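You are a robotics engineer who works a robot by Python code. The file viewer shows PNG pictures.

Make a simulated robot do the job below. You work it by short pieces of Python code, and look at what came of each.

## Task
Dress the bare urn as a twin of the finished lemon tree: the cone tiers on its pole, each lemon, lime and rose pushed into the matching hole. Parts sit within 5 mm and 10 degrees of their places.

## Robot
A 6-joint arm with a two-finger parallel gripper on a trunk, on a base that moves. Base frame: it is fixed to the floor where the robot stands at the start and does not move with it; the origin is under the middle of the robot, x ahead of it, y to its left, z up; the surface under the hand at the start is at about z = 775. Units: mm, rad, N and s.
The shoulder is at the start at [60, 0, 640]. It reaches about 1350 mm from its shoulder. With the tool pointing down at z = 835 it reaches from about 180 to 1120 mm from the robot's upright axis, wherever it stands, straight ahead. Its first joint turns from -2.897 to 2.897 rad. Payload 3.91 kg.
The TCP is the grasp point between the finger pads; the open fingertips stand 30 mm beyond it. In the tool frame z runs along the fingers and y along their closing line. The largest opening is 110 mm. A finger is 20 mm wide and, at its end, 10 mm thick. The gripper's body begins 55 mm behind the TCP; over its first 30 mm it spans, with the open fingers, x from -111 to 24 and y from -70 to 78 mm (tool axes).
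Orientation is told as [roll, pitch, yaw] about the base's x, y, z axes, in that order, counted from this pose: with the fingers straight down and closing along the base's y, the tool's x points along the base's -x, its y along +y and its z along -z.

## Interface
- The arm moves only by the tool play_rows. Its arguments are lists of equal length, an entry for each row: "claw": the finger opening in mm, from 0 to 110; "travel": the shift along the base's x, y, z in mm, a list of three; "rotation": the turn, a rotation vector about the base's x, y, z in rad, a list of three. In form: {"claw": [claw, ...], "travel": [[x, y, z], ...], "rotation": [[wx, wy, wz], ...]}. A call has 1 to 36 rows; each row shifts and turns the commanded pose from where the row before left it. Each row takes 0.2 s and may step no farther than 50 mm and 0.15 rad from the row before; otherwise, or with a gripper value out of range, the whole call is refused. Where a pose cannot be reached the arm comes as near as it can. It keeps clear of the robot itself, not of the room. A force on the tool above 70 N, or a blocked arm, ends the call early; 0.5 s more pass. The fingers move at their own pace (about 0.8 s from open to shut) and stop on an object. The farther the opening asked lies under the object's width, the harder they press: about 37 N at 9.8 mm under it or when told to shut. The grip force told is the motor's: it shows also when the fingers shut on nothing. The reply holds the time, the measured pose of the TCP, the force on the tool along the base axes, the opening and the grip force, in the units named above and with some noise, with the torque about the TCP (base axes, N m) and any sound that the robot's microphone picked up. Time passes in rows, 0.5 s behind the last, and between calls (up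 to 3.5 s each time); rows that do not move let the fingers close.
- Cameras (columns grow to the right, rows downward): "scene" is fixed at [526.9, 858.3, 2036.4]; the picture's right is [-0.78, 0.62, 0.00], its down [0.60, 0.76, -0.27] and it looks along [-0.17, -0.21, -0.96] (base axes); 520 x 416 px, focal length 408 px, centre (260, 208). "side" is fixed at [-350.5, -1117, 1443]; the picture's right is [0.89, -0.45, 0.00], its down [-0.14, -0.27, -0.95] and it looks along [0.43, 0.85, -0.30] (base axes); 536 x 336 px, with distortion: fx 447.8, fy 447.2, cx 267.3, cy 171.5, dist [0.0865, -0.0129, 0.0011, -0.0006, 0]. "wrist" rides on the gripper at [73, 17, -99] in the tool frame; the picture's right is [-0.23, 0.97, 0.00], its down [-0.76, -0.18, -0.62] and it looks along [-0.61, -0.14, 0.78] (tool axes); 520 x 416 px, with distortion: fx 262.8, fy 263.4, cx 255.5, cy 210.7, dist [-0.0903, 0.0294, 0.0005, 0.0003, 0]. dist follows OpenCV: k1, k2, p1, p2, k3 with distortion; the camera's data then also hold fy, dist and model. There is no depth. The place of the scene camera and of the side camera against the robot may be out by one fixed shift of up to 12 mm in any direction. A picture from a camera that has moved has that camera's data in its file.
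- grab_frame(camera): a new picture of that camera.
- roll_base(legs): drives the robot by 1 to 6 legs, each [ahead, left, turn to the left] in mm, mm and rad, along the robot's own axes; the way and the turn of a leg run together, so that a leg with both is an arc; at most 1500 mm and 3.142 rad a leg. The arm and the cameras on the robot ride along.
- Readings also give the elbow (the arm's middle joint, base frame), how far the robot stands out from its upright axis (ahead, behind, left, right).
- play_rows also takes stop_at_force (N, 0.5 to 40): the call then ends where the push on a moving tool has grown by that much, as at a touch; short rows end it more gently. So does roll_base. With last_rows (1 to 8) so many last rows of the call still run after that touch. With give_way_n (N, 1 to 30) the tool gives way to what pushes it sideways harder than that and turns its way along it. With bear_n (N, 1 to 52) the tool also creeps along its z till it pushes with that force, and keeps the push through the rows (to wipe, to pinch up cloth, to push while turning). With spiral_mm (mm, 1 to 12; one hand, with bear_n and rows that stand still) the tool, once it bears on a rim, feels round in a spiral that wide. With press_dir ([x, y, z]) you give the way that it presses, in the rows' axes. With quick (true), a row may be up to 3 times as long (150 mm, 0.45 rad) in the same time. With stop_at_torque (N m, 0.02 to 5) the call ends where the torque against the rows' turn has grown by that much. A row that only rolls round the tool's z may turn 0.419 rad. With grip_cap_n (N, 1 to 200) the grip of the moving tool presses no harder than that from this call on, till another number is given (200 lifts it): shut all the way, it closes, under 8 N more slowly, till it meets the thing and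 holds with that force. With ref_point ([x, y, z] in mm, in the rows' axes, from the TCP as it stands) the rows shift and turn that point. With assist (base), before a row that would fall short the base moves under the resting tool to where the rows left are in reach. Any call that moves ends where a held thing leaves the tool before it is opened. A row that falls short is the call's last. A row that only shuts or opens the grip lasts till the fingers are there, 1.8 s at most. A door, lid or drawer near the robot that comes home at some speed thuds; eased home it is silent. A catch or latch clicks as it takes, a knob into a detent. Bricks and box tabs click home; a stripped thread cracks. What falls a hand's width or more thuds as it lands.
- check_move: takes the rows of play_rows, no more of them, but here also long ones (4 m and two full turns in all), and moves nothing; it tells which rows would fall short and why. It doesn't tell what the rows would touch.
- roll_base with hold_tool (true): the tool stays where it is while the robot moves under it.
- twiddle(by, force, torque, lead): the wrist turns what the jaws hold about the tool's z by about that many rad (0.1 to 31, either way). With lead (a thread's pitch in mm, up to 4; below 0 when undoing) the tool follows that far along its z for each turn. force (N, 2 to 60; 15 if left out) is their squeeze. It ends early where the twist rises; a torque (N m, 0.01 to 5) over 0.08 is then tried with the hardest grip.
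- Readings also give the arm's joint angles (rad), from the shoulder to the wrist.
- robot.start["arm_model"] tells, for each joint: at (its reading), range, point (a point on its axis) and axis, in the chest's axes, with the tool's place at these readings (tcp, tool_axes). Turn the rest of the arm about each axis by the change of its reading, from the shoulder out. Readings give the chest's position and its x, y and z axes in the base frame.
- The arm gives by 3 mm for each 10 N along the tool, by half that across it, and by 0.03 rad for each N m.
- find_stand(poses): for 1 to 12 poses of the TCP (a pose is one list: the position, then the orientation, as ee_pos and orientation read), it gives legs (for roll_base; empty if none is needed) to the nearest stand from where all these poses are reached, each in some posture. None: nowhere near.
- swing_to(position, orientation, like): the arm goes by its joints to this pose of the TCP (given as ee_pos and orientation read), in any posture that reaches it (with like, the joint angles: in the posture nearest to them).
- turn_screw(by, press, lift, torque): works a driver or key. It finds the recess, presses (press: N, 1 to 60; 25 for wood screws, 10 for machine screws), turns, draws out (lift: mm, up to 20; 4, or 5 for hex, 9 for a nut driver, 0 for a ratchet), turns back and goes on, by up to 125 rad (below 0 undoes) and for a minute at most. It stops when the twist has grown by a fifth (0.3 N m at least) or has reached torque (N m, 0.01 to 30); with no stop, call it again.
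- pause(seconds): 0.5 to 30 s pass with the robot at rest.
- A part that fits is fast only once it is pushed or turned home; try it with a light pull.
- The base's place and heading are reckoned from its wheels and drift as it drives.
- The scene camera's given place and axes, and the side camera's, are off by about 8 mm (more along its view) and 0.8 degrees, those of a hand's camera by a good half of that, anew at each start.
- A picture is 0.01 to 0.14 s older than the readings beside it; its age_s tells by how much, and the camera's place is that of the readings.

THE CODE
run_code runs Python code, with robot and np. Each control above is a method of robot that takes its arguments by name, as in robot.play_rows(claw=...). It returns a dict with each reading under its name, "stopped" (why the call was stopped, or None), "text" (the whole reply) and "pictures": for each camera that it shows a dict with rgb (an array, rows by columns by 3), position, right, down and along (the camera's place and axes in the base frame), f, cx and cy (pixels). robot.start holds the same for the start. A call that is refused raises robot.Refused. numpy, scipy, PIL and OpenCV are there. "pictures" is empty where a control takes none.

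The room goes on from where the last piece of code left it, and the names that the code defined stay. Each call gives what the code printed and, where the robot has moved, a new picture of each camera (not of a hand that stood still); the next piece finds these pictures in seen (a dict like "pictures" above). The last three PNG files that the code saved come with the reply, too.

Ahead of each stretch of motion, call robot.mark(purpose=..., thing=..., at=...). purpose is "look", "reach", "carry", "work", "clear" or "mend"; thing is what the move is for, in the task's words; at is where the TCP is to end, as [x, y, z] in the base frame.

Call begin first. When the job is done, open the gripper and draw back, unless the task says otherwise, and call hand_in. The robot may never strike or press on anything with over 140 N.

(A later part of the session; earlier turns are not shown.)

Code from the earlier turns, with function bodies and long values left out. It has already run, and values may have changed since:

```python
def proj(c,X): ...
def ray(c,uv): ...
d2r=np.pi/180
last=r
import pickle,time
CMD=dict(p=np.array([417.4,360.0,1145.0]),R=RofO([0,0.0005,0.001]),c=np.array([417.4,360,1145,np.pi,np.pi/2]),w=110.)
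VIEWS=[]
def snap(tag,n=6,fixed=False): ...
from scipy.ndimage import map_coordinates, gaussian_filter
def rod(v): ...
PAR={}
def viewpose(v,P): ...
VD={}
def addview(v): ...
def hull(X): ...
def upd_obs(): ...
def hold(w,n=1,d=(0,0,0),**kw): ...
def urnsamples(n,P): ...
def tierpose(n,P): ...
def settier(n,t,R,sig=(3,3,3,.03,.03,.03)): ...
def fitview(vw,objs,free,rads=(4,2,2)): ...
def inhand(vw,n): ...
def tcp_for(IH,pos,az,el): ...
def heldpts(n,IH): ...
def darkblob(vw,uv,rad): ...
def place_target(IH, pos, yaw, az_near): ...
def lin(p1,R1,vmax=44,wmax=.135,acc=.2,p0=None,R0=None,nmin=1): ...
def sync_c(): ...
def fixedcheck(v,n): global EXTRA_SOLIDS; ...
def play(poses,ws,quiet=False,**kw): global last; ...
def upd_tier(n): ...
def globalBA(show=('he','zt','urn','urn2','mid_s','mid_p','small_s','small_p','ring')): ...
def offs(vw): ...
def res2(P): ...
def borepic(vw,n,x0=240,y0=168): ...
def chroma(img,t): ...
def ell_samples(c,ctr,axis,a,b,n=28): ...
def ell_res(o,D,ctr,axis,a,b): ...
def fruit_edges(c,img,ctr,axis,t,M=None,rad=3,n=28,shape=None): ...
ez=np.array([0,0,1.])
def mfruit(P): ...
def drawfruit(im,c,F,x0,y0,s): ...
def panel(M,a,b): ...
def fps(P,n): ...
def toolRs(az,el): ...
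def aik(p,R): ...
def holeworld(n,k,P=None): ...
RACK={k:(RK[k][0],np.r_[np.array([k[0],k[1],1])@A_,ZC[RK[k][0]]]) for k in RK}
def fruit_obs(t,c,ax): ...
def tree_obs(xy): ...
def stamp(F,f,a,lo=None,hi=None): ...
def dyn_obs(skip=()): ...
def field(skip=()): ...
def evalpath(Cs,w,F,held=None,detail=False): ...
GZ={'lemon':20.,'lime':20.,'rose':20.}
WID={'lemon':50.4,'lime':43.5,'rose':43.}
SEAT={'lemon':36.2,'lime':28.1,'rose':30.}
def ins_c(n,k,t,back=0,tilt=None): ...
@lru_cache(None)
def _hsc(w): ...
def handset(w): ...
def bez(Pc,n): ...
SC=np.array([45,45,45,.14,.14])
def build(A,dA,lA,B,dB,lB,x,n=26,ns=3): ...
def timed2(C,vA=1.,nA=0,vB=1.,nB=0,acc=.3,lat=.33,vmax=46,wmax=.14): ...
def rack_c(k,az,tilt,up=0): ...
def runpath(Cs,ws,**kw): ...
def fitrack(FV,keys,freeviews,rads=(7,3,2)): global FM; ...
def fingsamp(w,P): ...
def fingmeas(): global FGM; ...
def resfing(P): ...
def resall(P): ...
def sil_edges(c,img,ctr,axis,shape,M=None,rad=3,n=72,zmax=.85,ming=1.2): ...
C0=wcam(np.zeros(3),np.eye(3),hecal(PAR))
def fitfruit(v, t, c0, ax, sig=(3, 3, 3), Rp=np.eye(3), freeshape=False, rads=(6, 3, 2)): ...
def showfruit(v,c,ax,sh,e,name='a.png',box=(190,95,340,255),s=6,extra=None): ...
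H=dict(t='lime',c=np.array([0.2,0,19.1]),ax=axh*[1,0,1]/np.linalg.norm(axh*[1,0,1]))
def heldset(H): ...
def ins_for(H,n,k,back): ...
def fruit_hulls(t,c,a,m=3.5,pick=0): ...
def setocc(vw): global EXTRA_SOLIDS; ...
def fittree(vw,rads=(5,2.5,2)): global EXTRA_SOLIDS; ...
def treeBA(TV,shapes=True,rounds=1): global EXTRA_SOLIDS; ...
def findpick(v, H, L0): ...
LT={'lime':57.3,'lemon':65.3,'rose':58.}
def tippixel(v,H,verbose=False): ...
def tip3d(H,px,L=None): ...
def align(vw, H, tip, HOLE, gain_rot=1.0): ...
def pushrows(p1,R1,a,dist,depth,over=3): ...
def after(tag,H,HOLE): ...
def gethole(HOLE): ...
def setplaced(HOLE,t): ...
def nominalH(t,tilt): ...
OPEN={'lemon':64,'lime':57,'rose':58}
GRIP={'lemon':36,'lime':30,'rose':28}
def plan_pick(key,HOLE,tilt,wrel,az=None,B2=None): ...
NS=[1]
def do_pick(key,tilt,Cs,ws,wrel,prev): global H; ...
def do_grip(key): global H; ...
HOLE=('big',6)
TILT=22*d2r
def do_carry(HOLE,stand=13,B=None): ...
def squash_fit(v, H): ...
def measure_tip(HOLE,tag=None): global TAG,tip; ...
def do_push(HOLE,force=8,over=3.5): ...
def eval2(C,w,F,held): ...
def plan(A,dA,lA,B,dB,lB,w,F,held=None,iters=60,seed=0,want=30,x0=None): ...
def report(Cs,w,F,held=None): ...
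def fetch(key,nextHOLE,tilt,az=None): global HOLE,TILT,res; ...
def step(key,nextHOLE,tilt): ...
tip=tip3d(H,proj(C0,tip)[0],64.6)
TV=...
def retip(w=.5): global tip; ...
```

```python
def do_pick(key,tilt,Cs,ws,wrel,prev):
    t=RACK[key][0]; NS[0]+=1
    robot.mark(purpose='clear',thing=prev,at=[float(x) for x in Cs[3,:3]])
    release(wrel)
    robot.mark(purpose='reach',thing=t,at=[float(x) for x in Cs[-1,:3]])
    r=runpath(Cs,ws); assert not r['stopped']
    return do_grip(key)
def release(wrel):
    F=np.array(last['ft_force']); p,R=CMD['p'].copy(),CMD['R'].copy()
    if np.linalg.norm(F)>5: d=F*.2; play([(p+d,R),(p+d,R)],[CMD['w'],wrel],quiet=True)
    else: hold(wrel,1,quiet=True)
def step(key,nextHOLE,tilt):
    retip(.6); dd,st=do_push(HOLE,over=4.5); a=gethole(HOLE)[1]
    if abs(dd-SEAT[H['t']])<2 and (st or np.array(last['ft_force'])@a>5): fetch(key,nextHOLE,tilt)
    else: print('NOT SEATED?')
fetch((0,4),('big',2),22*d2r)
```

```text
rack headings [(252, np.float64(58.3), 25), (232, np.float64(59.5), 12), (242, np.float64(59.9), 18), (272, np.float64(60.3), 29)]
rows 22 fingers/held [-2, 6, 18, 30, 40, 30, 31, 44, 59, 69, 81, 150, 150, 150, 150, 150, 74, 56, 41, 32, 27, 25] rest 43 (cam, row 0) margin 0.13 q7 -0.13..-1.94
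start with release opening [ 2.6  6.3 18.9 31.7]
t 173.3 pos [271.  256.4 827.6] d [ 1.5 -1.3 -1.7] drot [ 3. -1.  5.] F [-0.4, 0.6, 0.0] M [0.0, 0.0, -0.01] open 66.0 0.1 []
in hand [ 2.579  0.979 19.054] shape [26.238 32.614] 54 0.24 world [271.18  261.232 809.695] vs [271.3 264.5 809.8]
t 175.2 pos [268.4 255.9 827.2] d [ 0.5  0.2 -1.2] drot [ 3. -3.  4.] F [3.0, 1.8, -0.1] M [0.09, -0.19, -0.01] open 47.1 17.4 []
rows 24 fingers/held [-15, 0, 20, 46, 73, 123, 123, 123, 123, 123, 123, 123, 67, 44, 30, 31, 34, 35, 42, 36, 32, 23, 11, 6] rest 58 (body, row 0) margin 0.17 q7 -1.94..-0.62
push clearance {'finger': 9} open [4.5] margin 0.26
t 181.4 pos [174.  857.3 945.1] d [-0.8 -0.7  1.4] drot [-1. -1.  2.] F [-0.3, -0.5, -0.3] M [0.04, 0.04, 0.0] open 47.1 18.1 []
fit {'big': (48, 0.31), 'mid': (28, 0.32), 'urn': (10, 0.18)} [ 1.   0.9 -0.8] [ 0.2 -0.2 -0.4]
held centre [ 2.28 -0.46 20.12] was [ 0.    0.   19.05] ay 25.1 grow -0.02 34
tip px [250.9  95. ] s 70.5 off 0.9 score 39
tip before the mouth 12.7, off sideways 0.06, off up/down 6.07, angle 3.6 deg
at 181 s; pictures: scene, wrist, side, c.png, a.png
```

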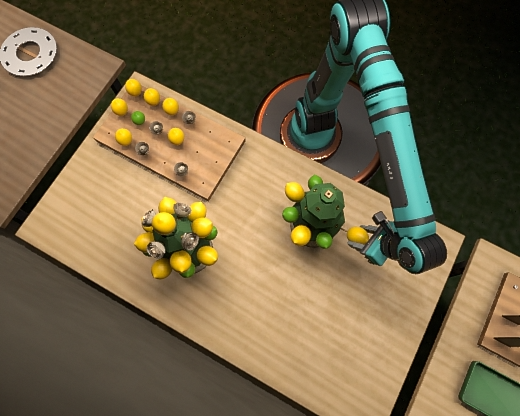

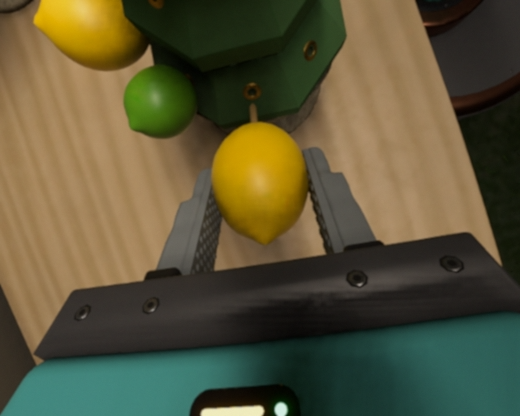

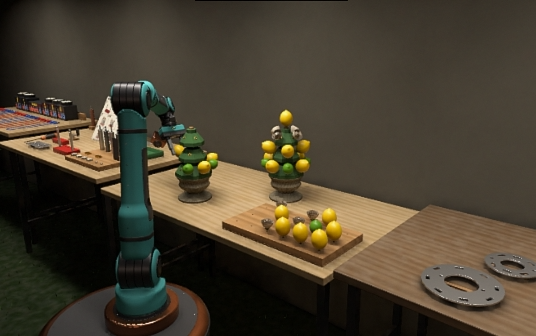

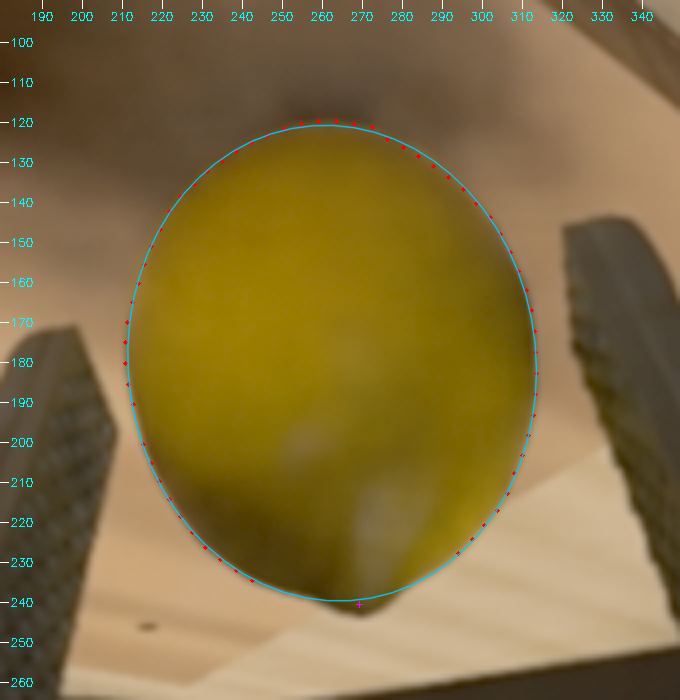

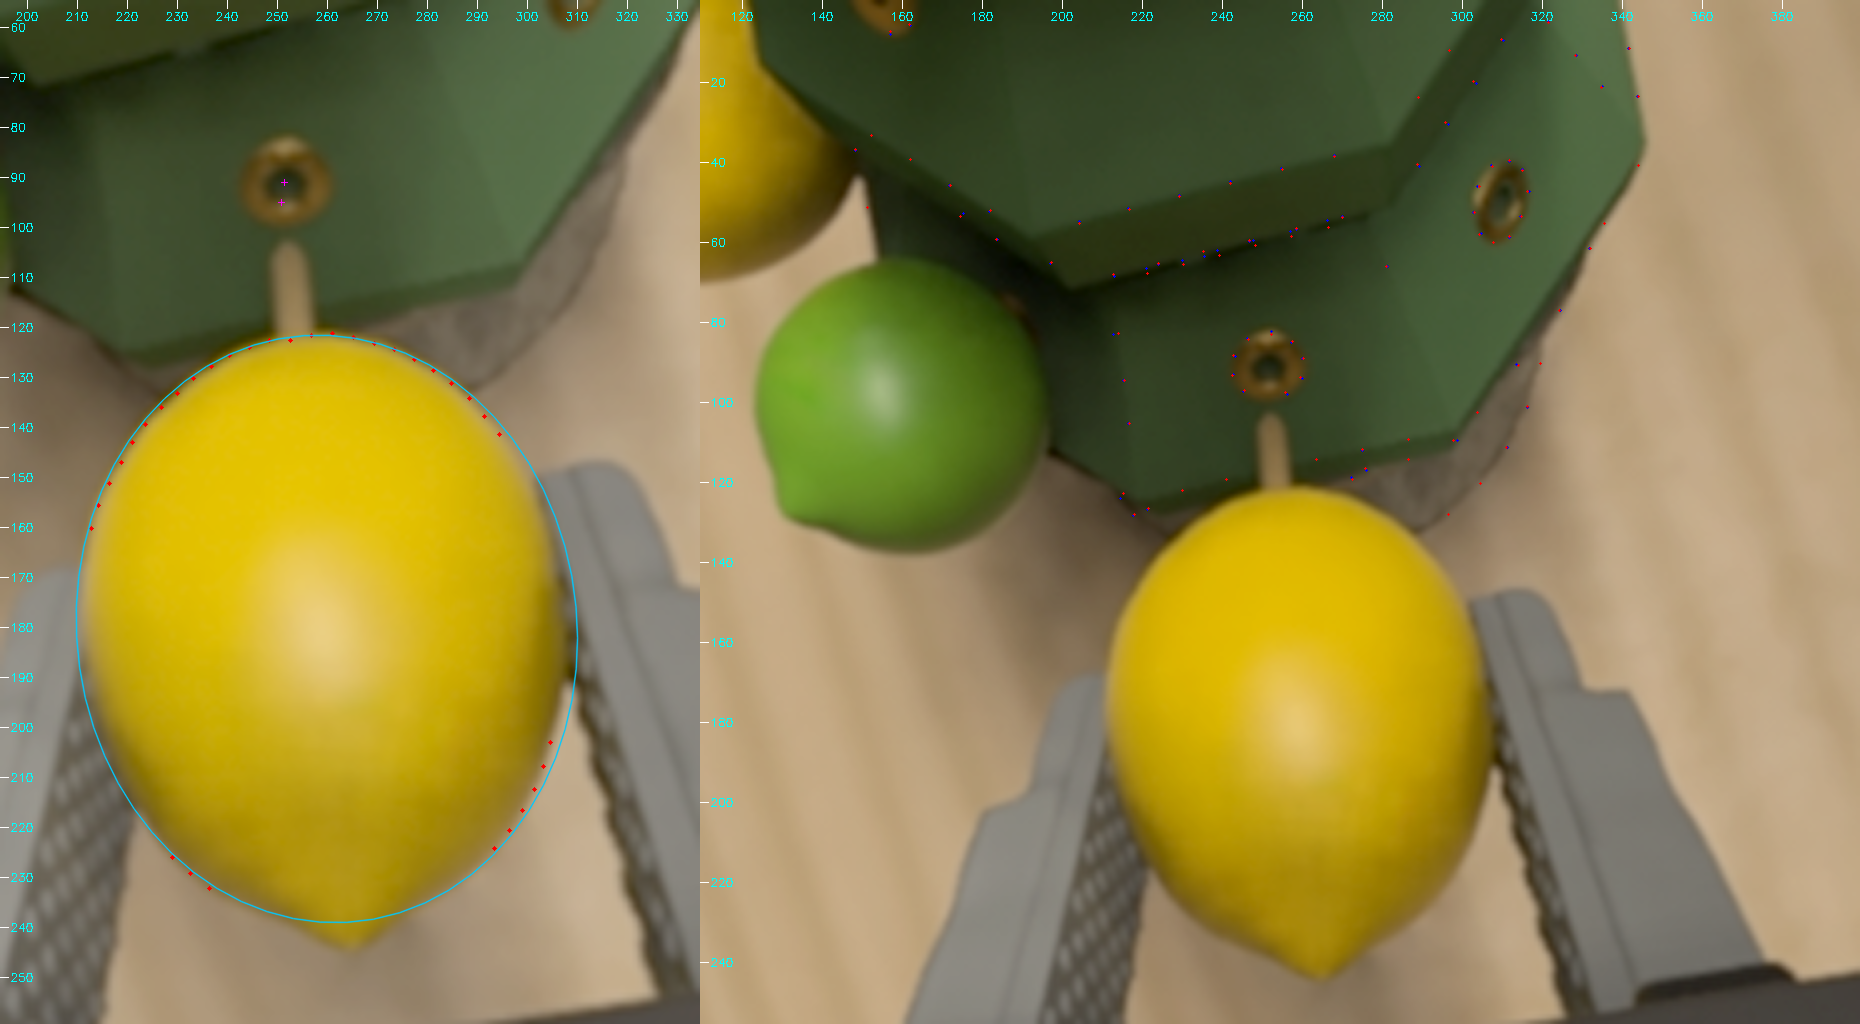

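```python
def tippixel(v,H):
    L0=LT[H['t']]; ss,o,uv,n,col=findpick(v,H,L0); f=gaussian_filter(col[...,0]-.6*col[...,1],(1,1))
    ker=np.where(np.abs(o)<=2.5,1.,0); ker=ker/ker.sum(); k2=((np.abs(o)>5)&(np.abs(o)<7.5))*1.; k2/=k2.sum()
    rid=np.array([np.convolve(g,ker-k2,'same') for g in np.pad(f,((0,0),(32,32)),mode='edge')])[:,32:-32]
    best=None
    for a in np.arange(-8,8.01,.25):
        for b in(-.1,-.05,0,.05,.1):
            sel=(ss>L0-14)&(ss<L0-6); j=((a+b*(ss[sel]-L0)+12)*4).round().astype(int); sc=rid[np.where(sel)[0],j].mean()
            if best is None or sc>best[0]: best=(sc,a,b)
    sc,a,b=best; j=((a+b*(ss-L0)+12)*4).round().astype(int).clip(0,len(o)-1); line=f[np.arange(len(ss)),j]
    i0=np.searchsorted(ss,L0-10); g=-gaussian_filter(line,3,order=1,mode='nearest'); lev=np.median(line[i0-12:i0+4])
    i=i0
    while i<len(ss)-2 and not(g[i]>=g[i-1] and g[i]>g[i+1] and line[i]<lev-.25*sc): i+=1
    s=ss[i]; sel=[m for m in range(max(0,i-32),i-8)]; cs=[]
    for m in sel:
        w=np.clip(f[m]-np.median(np.r_[f[m,max(0,j[m]-30):max(1,j[m]-20)],f[m,j[m]+20:j[m]+30]])-.3*sc,0,None)*(np.abs(o-o[j[m]])<5); cs.append((w*o).sum()/max(w.sum(),1e-6))
    off=np.mean(cs)*(s/ss[sel].mean())
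    return uv[i]+n*off,s,off,sc
for tg in('pin1','pin2','pin3','pin4','pin5'): print(tippixel(VD[tg],VD[tg]['H']))
print(tippixel(VD[TAG],H)); retip(.3); align(TAG,H,tip,HOLE)
def do_grip(key):
    global H
    t=RACK[key][0]; v=snap('at%d_%d'%(NS[0],len(VIEWS)),n=8); addview(v); p,R=v['tm']; axh=R.T@ez
    c,sh,n_,md,e=fitfruit(v,t,R.T@(RACK[key][1]-p),axh,sig=(3,3,.8),Rp=R.T,freeshape=True); print('in hand',c,'shape',sh,n_,round(md,2),'world',p+R@c,'vs',RACK[key][1].round(1))
    showfruit(v,c,axh,sh,e,name='c.png',box=(180,90,350,265),s=4,extra=[c+axh*(sh[1]+2.5)])
    if not(n_>=22 and abs(c[1])<4 and abs(c[0])<4.5 and abs(c[2]-GZ[t])<4): print('NOT CLOSED'); return False
    d=R[:,1]*(c[1]-.2); pc,Rc=CMD['p'].copy(),CMD['R'].copy()
    r=play([(pc+d,Rc),(pc+d,Rc)],[CMD['w']-4,GRIP[t]]); sync_c()
    ax=axh*[1,0,1]; H=dict(t=t,c=c*[1,0,1],ax=ax/np.linalg.norm(ax),sh=sh); RACK.pop(key)
    return True
def step(key,nextHOLE,tilt,w=.5):
    retip(w); dd,st=do_push(HOLE,over=4.5); a=gethole(HOLE)[1]
    if abs(dd-SEAT[H['t']])<2 and (st or np.array(last['ft_force'])@a>5): fetch(key,nextHOLE,tilt)
    else: print('NOT SEATED?')
```

```text
(array([252.456, 111.66 ]), np.float64(57.3), np.float64(-0.486027242775435), np.float64(65.61924649151668))
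(array([256.41 , 104.932]), np.float64(65.75), np.float64(3.8068814516199483), np.float64(57.9813249783826))
(array([252.266, 109.9  ]), np.float64(56.55), np.float64(-0.3922068727646538), np.float64(51.27183745802212))
(array([250.711, 101.345]), np.float64(63.0), np.float64(-0.528637018758531), np.float64(60.92132300892306))
(array([253.407, 112.213]), np.float64(52.3), np.float64(0.7081047931632433), np.float64(47.92651562640681))
(array([251.984, 103.309]), np.float64(61.75), np.float64(1.0455691194140353), np.float64(42.10977296937874))
tip before the mouth 13.6, off sideways -0.55, off up/down 0.26, angle 1.7 deg
at 181 s; pictures: none, as the robot has not moved
```

```python
def tippixel(v,H):
    L0=LT[H['t']]; ss,o,uv,n,col=findpick(v,H,L0); f=gaussian_filter(col[...,0]-.6*col[...,1],(1,1))
    ker=np.where(np.abs(o)<=2.5,1.,0); ker=ker/ker.sum(); k2=((np.abs(o)>5)&(np.abs(o)<7.5))*1.; k2/=k2.sum()
    rid=np.array([np.convolve(g,ker-k2,'same') for g in np.pad(f,((0,0),(32,32)),mode='edge')])[:,32:-32]
    best=None
    for a in np.arange(-8,8.01,.25):
        for b in(-.1,-.05,0,.05,.1):
            sel=(ss>L0-14)&(ss<L0-6); j=((a+b*(ss[sel]-L0)+12)*4).round().astype(int); sc=rid[np.where(sel)[0],j].mean()
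            if best is None or sc>best[0]: best=(sc,a,b)
    sc,a,b=best; j=((a+b*(ss-L0)+12)*4).round().astype(int).clip(0,len(o)-1); line=f[np.arange(len(ss)),j]
    i0=np.searchsorted(ss,L0-9); g=-gaussian_filter(line,3,order=1,mode='nearest'); gm=g[i0:].max()
    i=i0
    while i<len(ss)-2 and not(g[i]>=g[i-1] and g[i]>g[i+1] and g[i]>.5*gm): i+=1
    s=ss[i]; sel=[m for m in range(max(0,i-32),i-8)]; cs=[]
    for m in sel:
        w=np.clip(f[m]-np.median(np.r_[f[m,max(0,j[m]-30):max(1,j[m]-20)],f[m,j[m]+20:j[m]+30]])-.3*sc,0,None)*(np.abs(o-o[j[m]])<5); cs.append((w*o).sum()/max(w.sum(),1e-6))
    off=np.mean(cs)*(s/ss[sel].mean())
    return uv[i]+n*off,s,off,sc
chk=[tippixel(VD[tg],VD[tg]['H'])[0] for tg in('pin1','pin2','pin3','pin4','pin5')]+[tippixel(VD[TAG],H)[0]]; print(np.round(chk,1).tolist())
if abs(chk[-1][1]-103.3)<.7: step((1,1),('big',3),22*d2r,w=.3)
```

```text
[[252.5, 111.7], [256.4, 104.9], [252.3, 109.9], [250.7, 101.3], [252.7, 107.6], [252.0, 103.3]]
tip before the mouth 13.6, off sideways -0.55, off up/down 0.26, angle 1.7 deg
STOP: stopped in row 11: the force on the tool changed by as much as was asked; the commanded pose now lies on the row's line, as far along as the tool got
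t 184.5 pos [180.8 826.5 917.3] d [ 0.1  0.4 -0.5] drot [1. 1. 4.] F [0.7, 1.9, -0.5] M [0.06, -0.05, 0.09] open 46.5 17.4 ["stopped in row 11: the force on the tool changed by as much as was asked; the commanded pose now lies on the row's line, as far along as the tool got"]
fit {'big': (30, 0.23), 'mid': (35, 0.3), 'urn': (3, 0.2)} [ 0.1 -0.3  0.1] [ 2.4  0.3 -3. ]
centre from mouth 34.3 (seat 36.3), sideways -0.12, up -0.42 force along axis 1.1
rack headings [(277, np.float64(72.8), 12), (287, np.float64(73.4), 13), (247, np.float64(73.7), 8), (267, np.float64(75.5), 11)]
rows 29 fingers/held [3, 3, 16, 41, 43, 43, 29, 29, 40, 66, 150, 150, 150, 150, 150, 150, 150, 150, 150, 150, 150, 150, 73, 50, 33, 19, 15, 13, 13] rest 26 (body, row 28) margin 0.12 q7 -0.63..-2.39
start with release opening [ 2.6  3.4 15.8 40.9]
t 192.1 pos [437.4  79.6 821.2] d [ 0.2 -1.2 -0.8] drot [ 5. -0. -0.] F [-0.2, 0.7, -0.7] M [0.01, -0.01, -0.02] open 58.8 0.1 []
in hand [ 1.338  0.124 20.953] shape [22.551 24.57 ] 50 0.35 world [436.233  85.656 802.631] vs [435.8  87.9 802.5]
t 193.5 pos [437.3  79.5 821.2] d [-0.  -1.3 -0.8] drot [ 6. -4.  1.] F [-0.4, 0.1, 1.9] M [0.0, 0.03, 0.0] open 42.3 17.1 []
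rows 27 fingers/held [-16, 0, 19, 40, 28, 33, 41, 41, 63, 127, 127, 127, 127, 127, 127, 83, 72, 50, 36, 33, 37, 36, 36, 32, 23, 11, 6] rest 32 (body, row 0) margin 0.40 q7 -2.38..-1.13
push clearance {'finger': 7} open [3.] margin 0.47
t 200.2 pos [ 92.9 795.7 940.1] d [ 0.2 -0.6 -0.4] drot [ 5.  5. -1.] F [-0.1, -0.5, -0.6] M [-0.03, -0.02, 0.01] open 42.3 17.4 []
fit {'big': (49, 0.4), 'mid': (28, 0.27), 'urn': (13, 0.41)} [0.7 1.3 0.6] [ 0.2  1.3 -2. ]
held centre [ 1.98 -0.13 21.27] was [ 1.34  0.   20.95] ay 21.8 grow 0.07 33
tip px [252.7 109.6] s 55.0 off 0.4 score 61
tip before the mouth 13.6, off sideways -0.80, off up/down -1.58, angle 2.2 deg
at 200 s; pictures: scene, wrist, side, b.png, c.png, a.png
```

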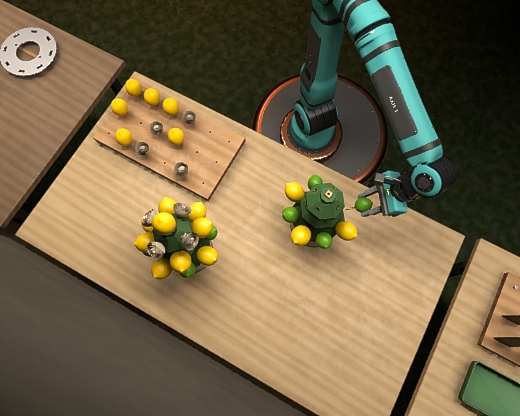

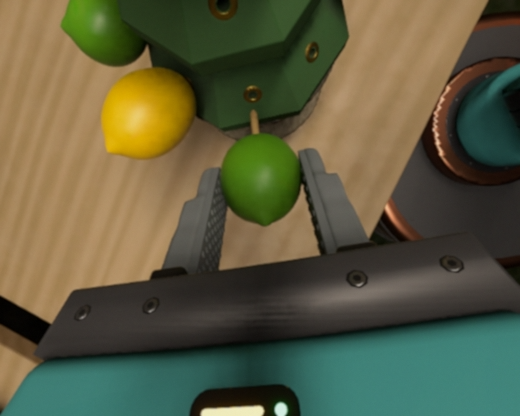

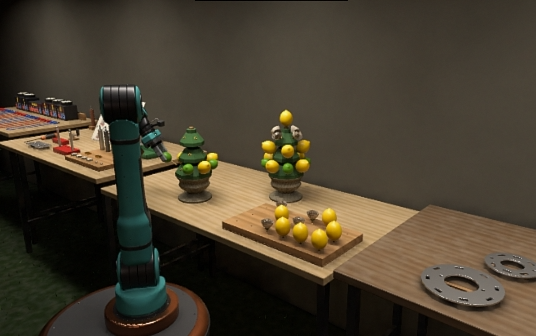

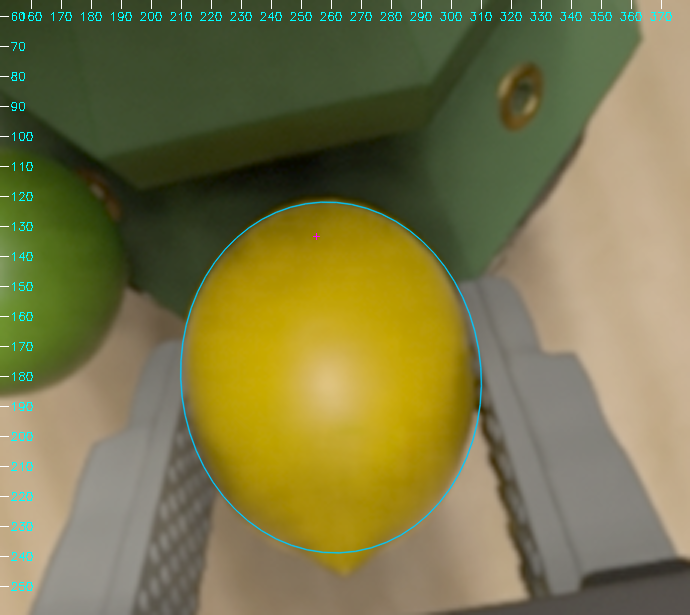

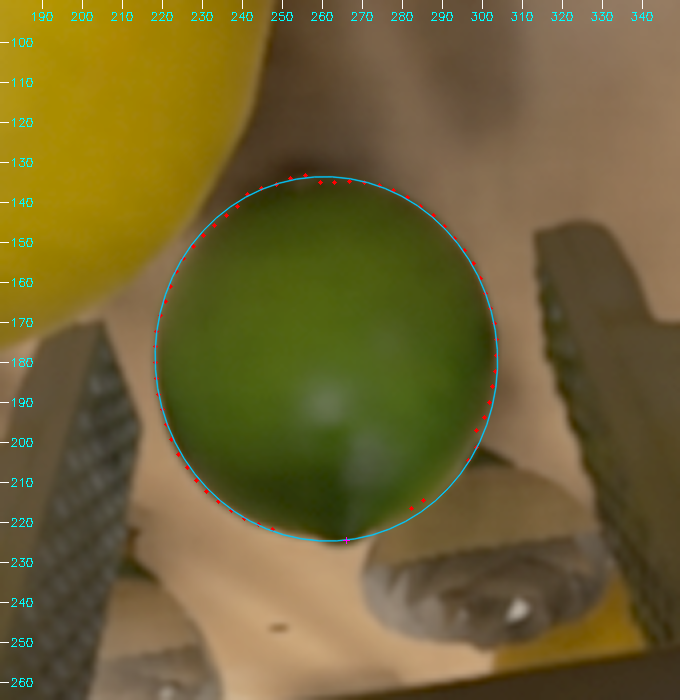

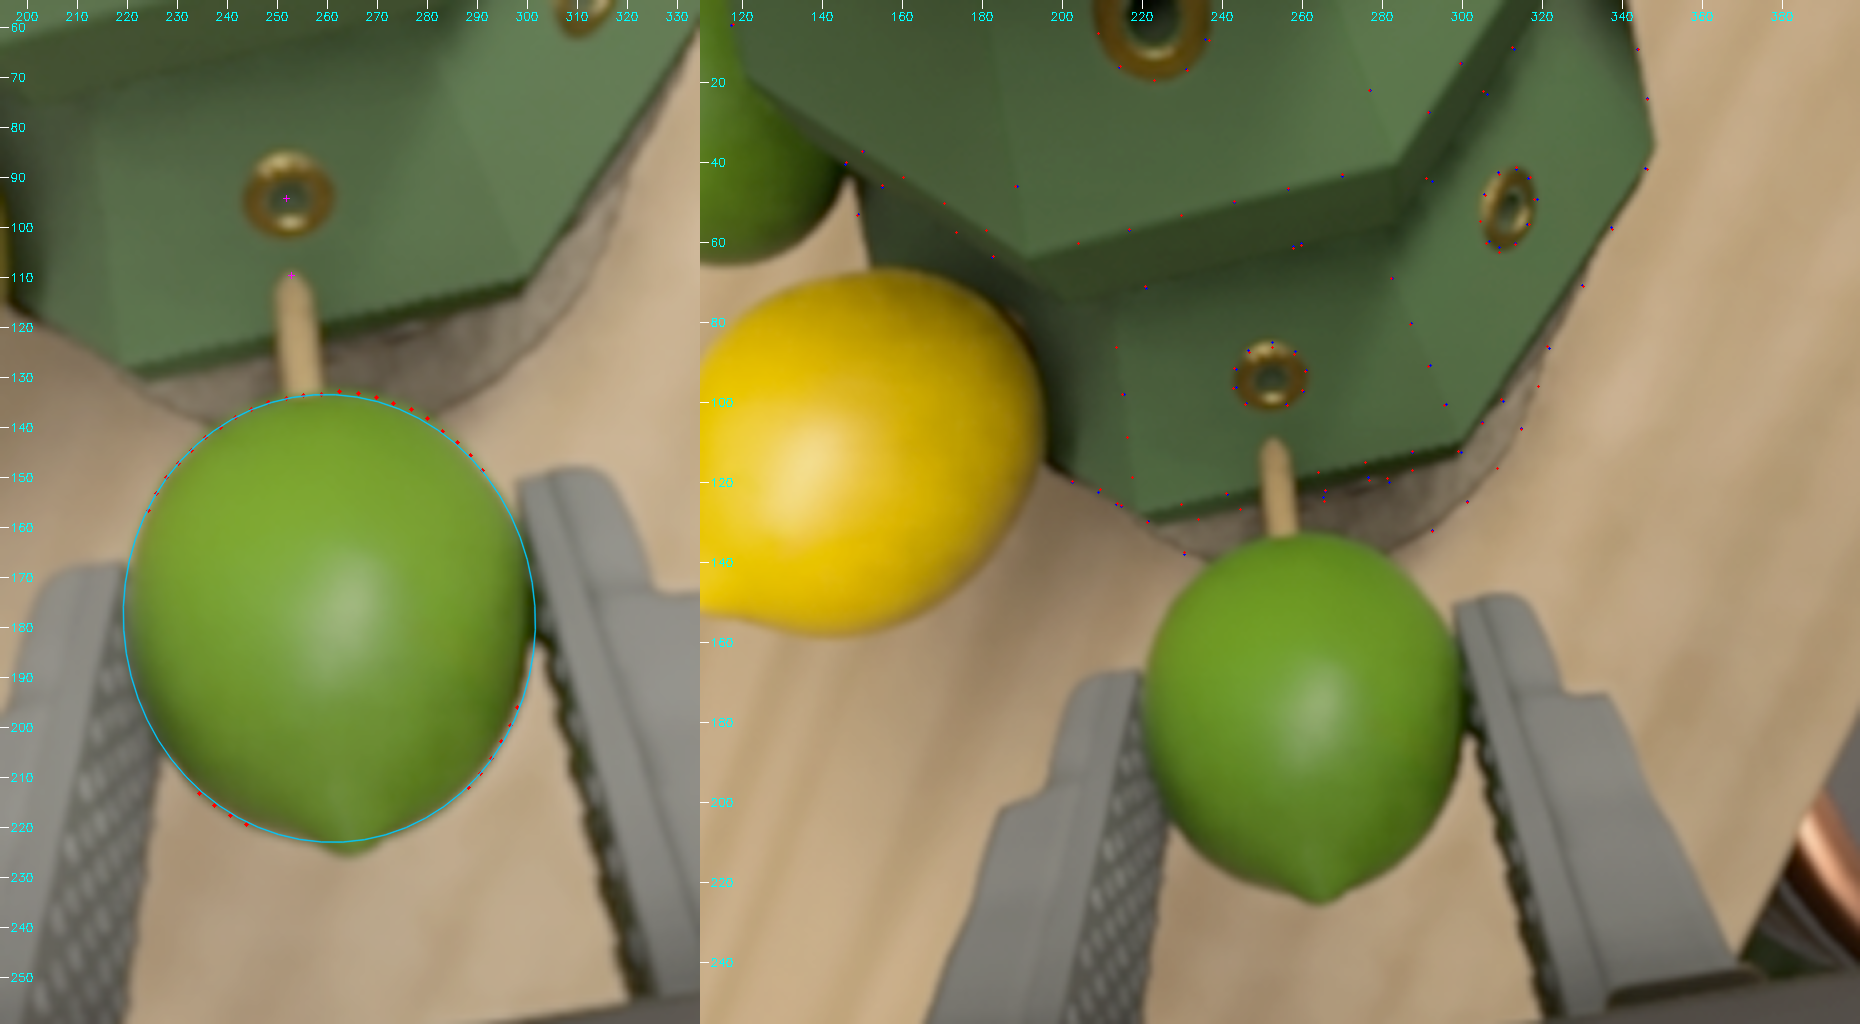

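```python
SEAT.update(lime=28.1,lemon=35.8); LT.update(lime=56.8,lemon=64.3)
step((1,3),('big',4),22*d2r)
```

```text
tip before the mouth 14.9, off sideways -0.67, off up/down -0.48, angle 1.2 deg
STOP: stopped in row 6: the force on the tool changed by as much as was asked; the commanded pose now lies on the row's line, as far along as the tool got
t 201.9 pos [100.9 788.6 930.4] d [-1.  -0.6 -0.7] drot [2. 2. 3.] F [-1.1, 0.4, -1.0] M [-0.01, 0.04, 0.0] open 42.3 17.2 ["stopped in row 6: the force on the tool changed by as much as was asked; the commanded pose now lies on the row's line, as far along as the tool got"]
fit {'big': (37, 0.38), 'mid': (31, 0.38), 'urn': (6, 0.17)} [0.2 0.3 0.6] [ 1.1  1.7 -2.3]
centre from mouth 55.8 (seat 28.1), sideways 1.23, up -0.82 force along axis 0.4
NOT SEATED?
at 202 s; pictures: scene, wrist, side, b.png
```

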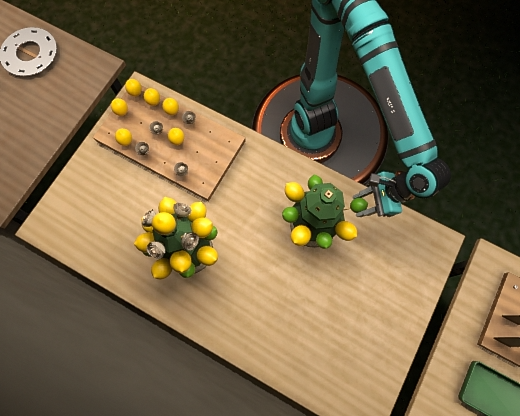

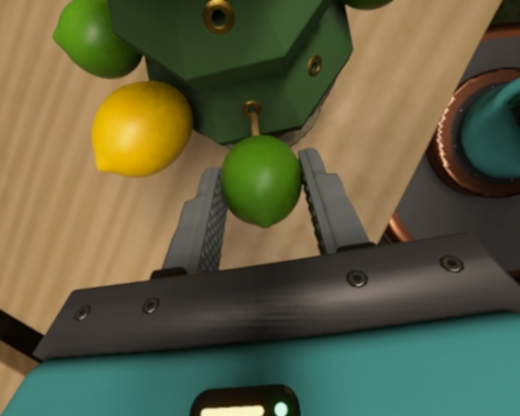

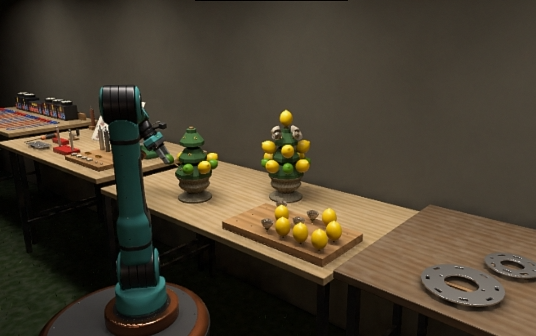

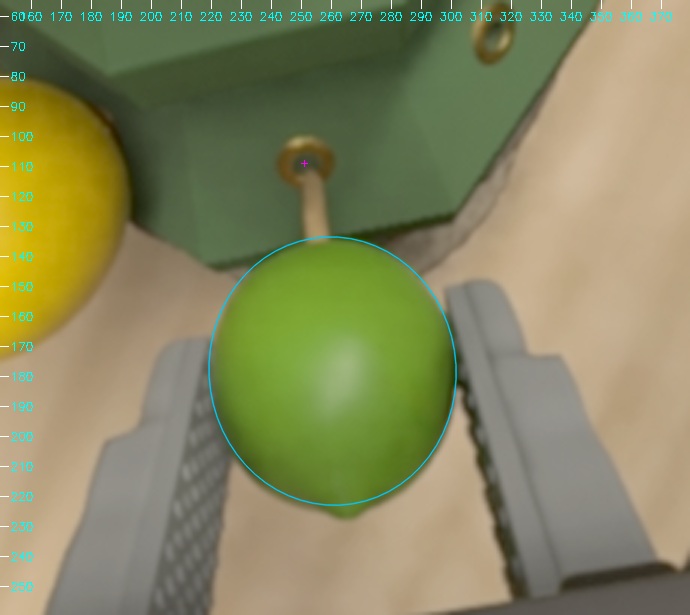

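```python
v=VIEWS[-1]; p,R=viewpose(v,PAR); h,a=gethole(HOLE)
c,ne,e=squash_fit(v,H); px,s,off,sc=tippixel(v,H); print(px,s,off,sc,'old tip px',proj(C0,tip),'hole px',proj(C0,R.T@(h-p)))
showfruit(v,c,H['ax'],PAR['lime_s'],None,name='a.png',box=(230,90,280,145),s=16,extra=[tip,R.T@(h-p)])
T_=p+R@tip; e_=T_-h; print('old tip from mouth',e_@a,'side',e_@R[:,1],'up',e_@np.cross(R[:,1],a))
```

```text
held centre [ 1.24 -0.31 20.62] was [ 1.98 -0.13 21.27] ay 21.8 grow 0.19 32
[252.846 111.488] 54.05 -0.06632365702372549 37.65567902498104 old tip px [[252.704 109.599]] hole px [[250.928 109.132]]
old tip from mouth -0.11072353379807212 side 1.021748424908501 up 0.7482350670596268
at 202 s; pictures: a.png
```

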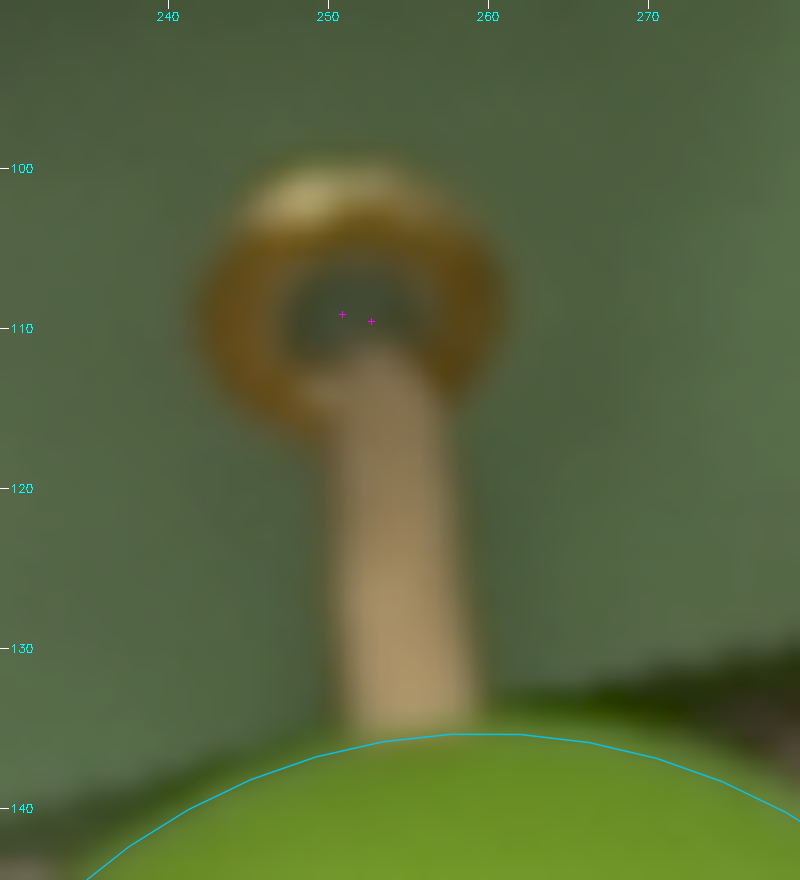

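```python
H['c']=c.copy(); H['c'][1]=0
def recover(HOLE,px,force=8):
    # the tip touches the face: its ray meets the face at the true place
    global tip
    v=VIEWS[-1]; p,R=viewpose(v,PAR); h,a=gethole(HOLE); o=p+R@C0['position']; d=R@ray(C0,px)[0]; X=o+d*((h-o)@a)/(d@a); tip=R.T@(X-p)
    lat=X-h; upv=R[:,0]-(R[:,0]@a)*a; upv/=np.linalg.norm(upv); print('tip side %.2f up %.2f, L %.1f'%(lat@R[:,1],lat@upv,np.linalg.norm(tip-H['c'])))
    ax=H['c']-tip; H['ax']=ax/np.linalg.norm(ax); w=np.cross(R@H['ax'],a); R1=rod(w)@CMD['R']; p1=CMD['p']-lat+upv*.4-(R1@tip-CMD['R']@tip); print('turn deg',np.degrees(np.linalg.norm(w)))
    depth=28.8; S=np.r_[-1.2,-1.2,np.linspace(1,depth+4.5,8)]
    robot.mark(purpose='mend',thing=H['t'],at=[float(x) for x in p1-a*depth])
    r=play([(p1-a*s,R1) for s in S],GRIP[H['t']],stop_at_force=force); sync_c()
    v,dd=after('in%d_%d'%(NS[0],len(VIEWS)),H,HOLE); p,R=viewpose(v,PAR)
    showfruit(v,H['c'],H['ax'],PAR.get(H['t']+'_s',(20,20)),None,name='b.png',box=(150,55,380,260),s=3,extra=[R.T@(h-p)])
    return dd,bool(r['stopped'])
dd,st=recover(HOLE,np.array([252.5,111.5]))
```

```text
tip side 0.58 up -2.10, L 56.7
turn deg 1.1130227121071727
STOP: stopped in row 10: the force on the tool changed by as much as was asked; the commanded pose now lies on the row's line, as far along as the tool got
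t 204.8 pos [122.2 776.7 914.9] d [-1.1 -0.6 -0.8] drot [-3.  3. -4.] F [-1.8, 0.7, 0.8] M [0.0, 0.02, -0.06] open 42.3 17.7 ["stopped in row 10: the force on the tool changed by as much as was asked; the commanded pose now lies on the row's line, as far along as the tool got"]
fit {'big': (21, 0.53), 'mid': (38, 0.25), 'urn': (2, 0.43)} [ 0.3 -0.  -0.9] [0.7 0.5 0.5]
centre from mouth 26.3 (seat 28.1), sideways -0.05, up -0.43 force along axis 2.0
at 205 s; pictures: scene, wrist, side, b.png
```

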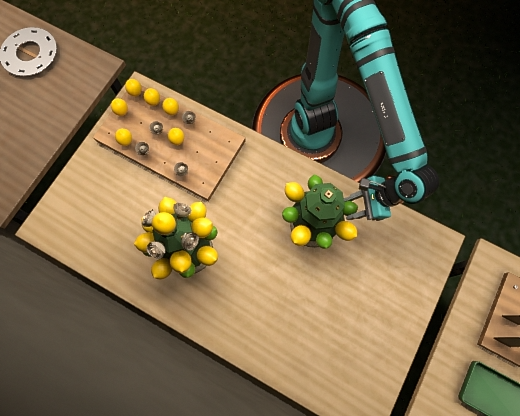

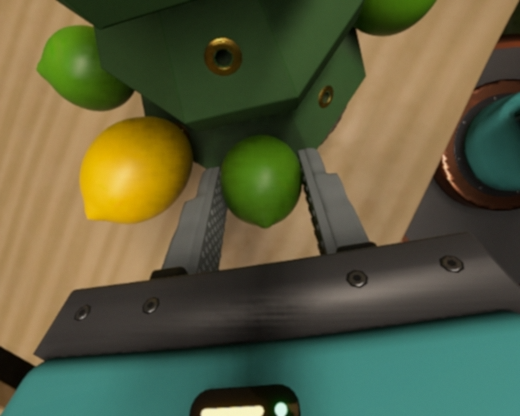

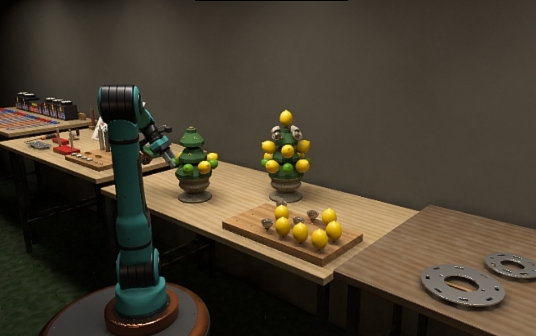

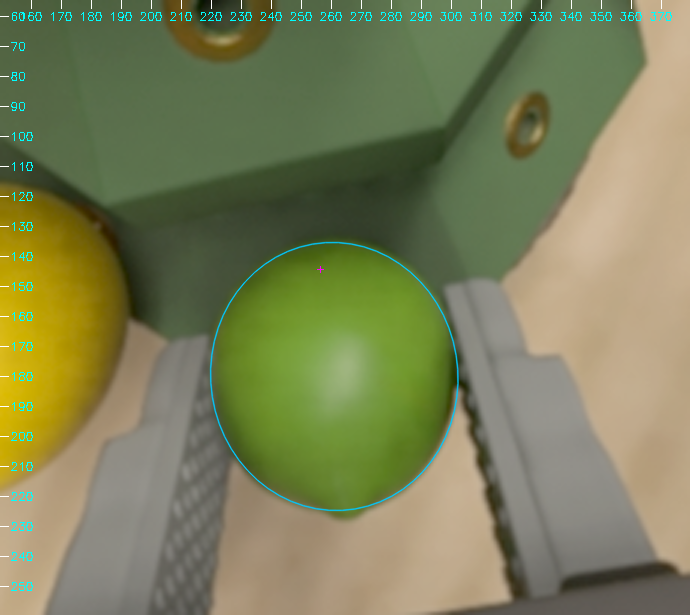

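```python
ZB=745.4
def do_grip(key):
    global H
    t=RACK[key][0]; v=snap('at%d_%d'%(NS[0],len(VIEWS)),n=8); addview(v); p,R=v['tm']; axh=R.T@ez
    c,sh,n_,md,e=fitfruit(v,t,R.T@(RACK[key][1]-p),axh,sig=(3,3,.8),Rp=R.T,freeshape=True); print('in hand',c,'shape',sh,n_,round(md,2),'world',p+R@c,'vs',RACK[key][1].round(1))
    showfruit(v,c,axh,sh,e,name='c.png',box=(180,90,350,265),s=4,extra=[c+axh*(sh[1]+2.5)])
    if not(n_>=22 and abs(c[1])<4 and abs(c[0])<4.5 and abs(c[2]-GZ[t])<4): print('NOT CLOSED'); return False
    d=R[:,1]*(c[1]-.2); pc,Rc=CMD['p'].copy(),CMD['R'].copy()
    r=play([(pc+d,Rc),(pc+d,Rc)],[CMD['w']-4,GRIP[t]]); sync_c()
    zt_=(p[2]*2+r['ee_pos'][2])/3
    ax=axh*[1,0,1]; H=dict(t=t,c=c*[1,0,1],ax=ax/np.linalg.norm(ax),sh=sh,tipax=zt_-ZB); RACK.pop(key)
    return True
def retip(w=.2):
    global tip
    px,s,off,sc=tippixel(VD[TAG],H); Lg=H['tipax']+H['c']@H['ax']; print('L from rack %.1f, from picture %.1f'%(Lg,s)); tip=tip3d(H,px,Lg*(1-w)+s*w)
def do_push(HOLE,force=8,over=4.5):
    t=H['t']; p1,R1,a,dist_=align(TAG,H,tip,HOLE); depth=28.8
    if HOLE[0]!='top': upv=ez-a[2]*a; p1=p1+.4*upv/np.linalg.norm(upv)
    ax=H['c']-tip; H['ax']=ax/np.linalg.norm(ax)
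    robot.mark(purpose='work',thing=t,at=[float(x) for x in p1-a*(dist_+depth)])
    rows=pushrows(p1,R1,a,dist_,depth,over)
    r=play(rows,GRIP[t],stop_at_force=force); sync_c()
    v,dd=after('in%d_%d'%(NS[0],len(VIEWS)),H,HOLE); p,R=viewpose(v,PAR); h,a=gethole(HOLE); print('tip depth %.1f'%(-(p+R@tip-h)@a))
    showfruit(v,H['c'],H['ax'],PAR.get(t+'_s',(20,20)),None,name='b.png',box=(150,55,380,260),s=3,extra=[R.T@(h-p)])
    return dd,bool(r['stopped'])
def step(key,nextHOLE,tilt,w=.2):
    retip(w); dd,st=do_push(HOLE); a=gethole(HOLE)[1]
    if -2.8<dd-SEAT[H['t']]<1.8 and (st or np.array(last['ft_force'])@a>5): fetch(key,nextHOLE,tilt)
    else: print('NOT SEATED?')
TV=[v['tag'] for v in VIEWS if v['tag'].startswith('pin')]+[v['tag'] for v in VIEWS if v['tag'].startswith('in') and '_' in v['tag']][1:]
t0=time.time(); treeBA(TV); print(time.time()-t0)
fetch((1,3),('big',4),22*d2r)
```

```text
big_w [203.461 724.744 849.583   0.      0.004   0.217]
mid_w [203.38  724.396 917.059   0.      0.      0.211]
small_w [203.11  724.621 986.164   0.002  -0.001   0.207]
big_s [74.763 15.037 49.501 51.65  19.112 66.889  8.287 33.617]
mid_s [56.842 16.224 31.662 51.529 18.707 66.329  8.377 33.924]
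small_s [48.495 15.011 21.244 54.207 18.895 66.645  8.28  33.373]
ring [6.325 0.224]
urn [ 203.704  724.592  848.49    77.018   61.929 1060.711    7.914    0.214   75.478  742.331]
[('pin1', [-1.2, 1.2, 0.1]), ('pin2', [0.9, 0.5, -0.1]), ('pin3', [0.0, 0.8, 0.4]), ('pin4', [-0.1, 0.8, -0.5]), ('pin5', [0.3, 0.4, -0.1]), ('pin6', [0.8, 0.8, -0.8]), ('pin7', [0.4, 1.2, 0.6]), ('in3_39', [0.0, 1.1, 0.0]), ('in4_42', [0.1, 0.3, 0.2]), ('in5_45', [0.5, 0.3, -0.2]), ('in6_48', [-0.2, -0.3, 0.1]), ('in7_51', [-0.0, 0.2, 0.6]), ('in7_52', [0.1, -0.0, -0.7])]
{('pin1', 'big'): (57, 0.23), ('pin1', 'mid'): (35, 0.28), ('pin1', 'urn'): (15, 0.14), ('pin2', 'big'): (45, 0.28), ('pin2', 'mid'): (33, 0.28), ('pin2', 'urn'): (9, 0.26), ('pin3', 'big'): (44, 0.2), ('pin3', 'mid'): (38, 0.25), ('pin3', 'urn'): (11, 0.27), ('pin4', 'big'): (49, 0.21), ('pin4', 'mid'): (25, 0.37), ('pin4', 'urn'): (13, 0.25), ('pin5', 'big'): (53, 0.2), ('pin5', 'mid'): (31, 0.27), ('pin5', 'urn'): (12, 0.21), ('pin6', 'big'): (48, 0.29), ('pin6', 'mid'): (28, 0.32), ('pin6', 'urn'): (10, 0.19), ('pin7', 'big'): (49, 0.24), ('pin7', 'mid'): (28, 0.24), ('pin7', 'urn'): (13, 0.3), ('in3_39', 'big'): (24, 0.19), ('in3_39', 'mid'): (36, 0.22), ('in3_39', 'urn'): (3, 0.3), ('in4_42', 'big'): (29, 0.27), ('in4_42', 'mid'): (49, 0.34), ('in4_42', 'urn'): (3, 0.06), ('in5_45', 'big'): (27, 0.25), ('in5_45', 'mid'): (36, 0.3), ('in5_45', 'urn'): (2, 0.52), ('in6_48', 'big'): (30, 0.18), ('in6_48', 'mid'): (35, 0.22), ('in6_48', 'urn'): (3, 0.06), ('in7_51', 'big'): (37, 0.3), ('in7_51', 'mid'): (31, 0.25), ('in7_51', 'urn'): (6, 0.15), ('in7_52', 'big'): (21, 0.37), ('in7_52', 'mid'): (36, 0.22), ('in7_52', 'urn'): (2, 0.43), ('scene', 'big'): (53, 0.26), ('scene', 'mid'): (15, 0.34), ('scene', 'small'): (64, 0.2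), ('scene', 'urn'): (45, 0.12)}
10.726029872894287
rack headings [(312, np.float64(57.6), 17), (372, np.float64(57.6), 10), (302, np.float64(57.6), 18), (362, np.float64(57.7), 9)]
rows 24 fingers/held [-2, 6, 23, 32, 44, 33, 30, 39, 57, 68, 77, 150, 150, 150, 150, 150, 150, 87, 68, 53, 36, 23, 18, 17] rest 41 (body, row 23) margin 0.26 q7 -1.14..-2.75
start with release opening [ 2.7  6.3 19.2 31.4]
t 211.7 pos [382.5 219.9 829.4] d [ 0.2 -2.   0.1] drot [6. 1. 2.] F [-0.1, -0.2, -0.9] M [0.0, 0.03, 0.04] open 65.2 0.0 []
in hand [ 0.069 -0.482 20.674] shape [26.717 32.221] 47 0.21 world [377.534 225.392 809.786] vs [376.8 227.1 809.8]
t 213.2 pos [383.7 221.6 827.2] d [ 0.9 -0.8 -2.1] drot [ 7. -0.  1.] F [-0.1, -0.3, 1.1] M [-0.02, -0.05, 0.01] open 50.0 17.0 []
rows 21 fingers/held [-16, 0, 20, 43, 65, 84, 123, 123, 123, 123, 123, 123, 123, 79, 48, 38, 38, 37, 23, 10, 5] rest 48 (body, row 0) margin 0.26 q7 -2.74..-1.88
push clearance {'finger': 8} open [5.] margin 0.26
t 218.6 pos [ 71.6 692.3 944.6] d [ 1.  -3.  -0.8] drot [2. 9. 5.] F [-0.6, -0.1, -1.4] M [0.01, 0.01, 0.02] open 49.7 17.9 []
fit {'big': (25, 0.14), 'mid': (33, 0.25), 'urn': (8, 0.16)} [ 0.2  0.5 -0.2] [ 0.1  0.4 -0.2]
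held centre [ 0.34  0.14 20.57] was [ 0.07 -0.   20.67] ay 25.0 grow 0.38 34
tip px [252.  101.3] s 66.3 off 0.1 score 66
tip before the mouth 12.4, off sideways 1.93, off up/down 0.73, angle 0.9 deg
at 219 s; pictures: scene, wrist, side, c.png, a.png
```

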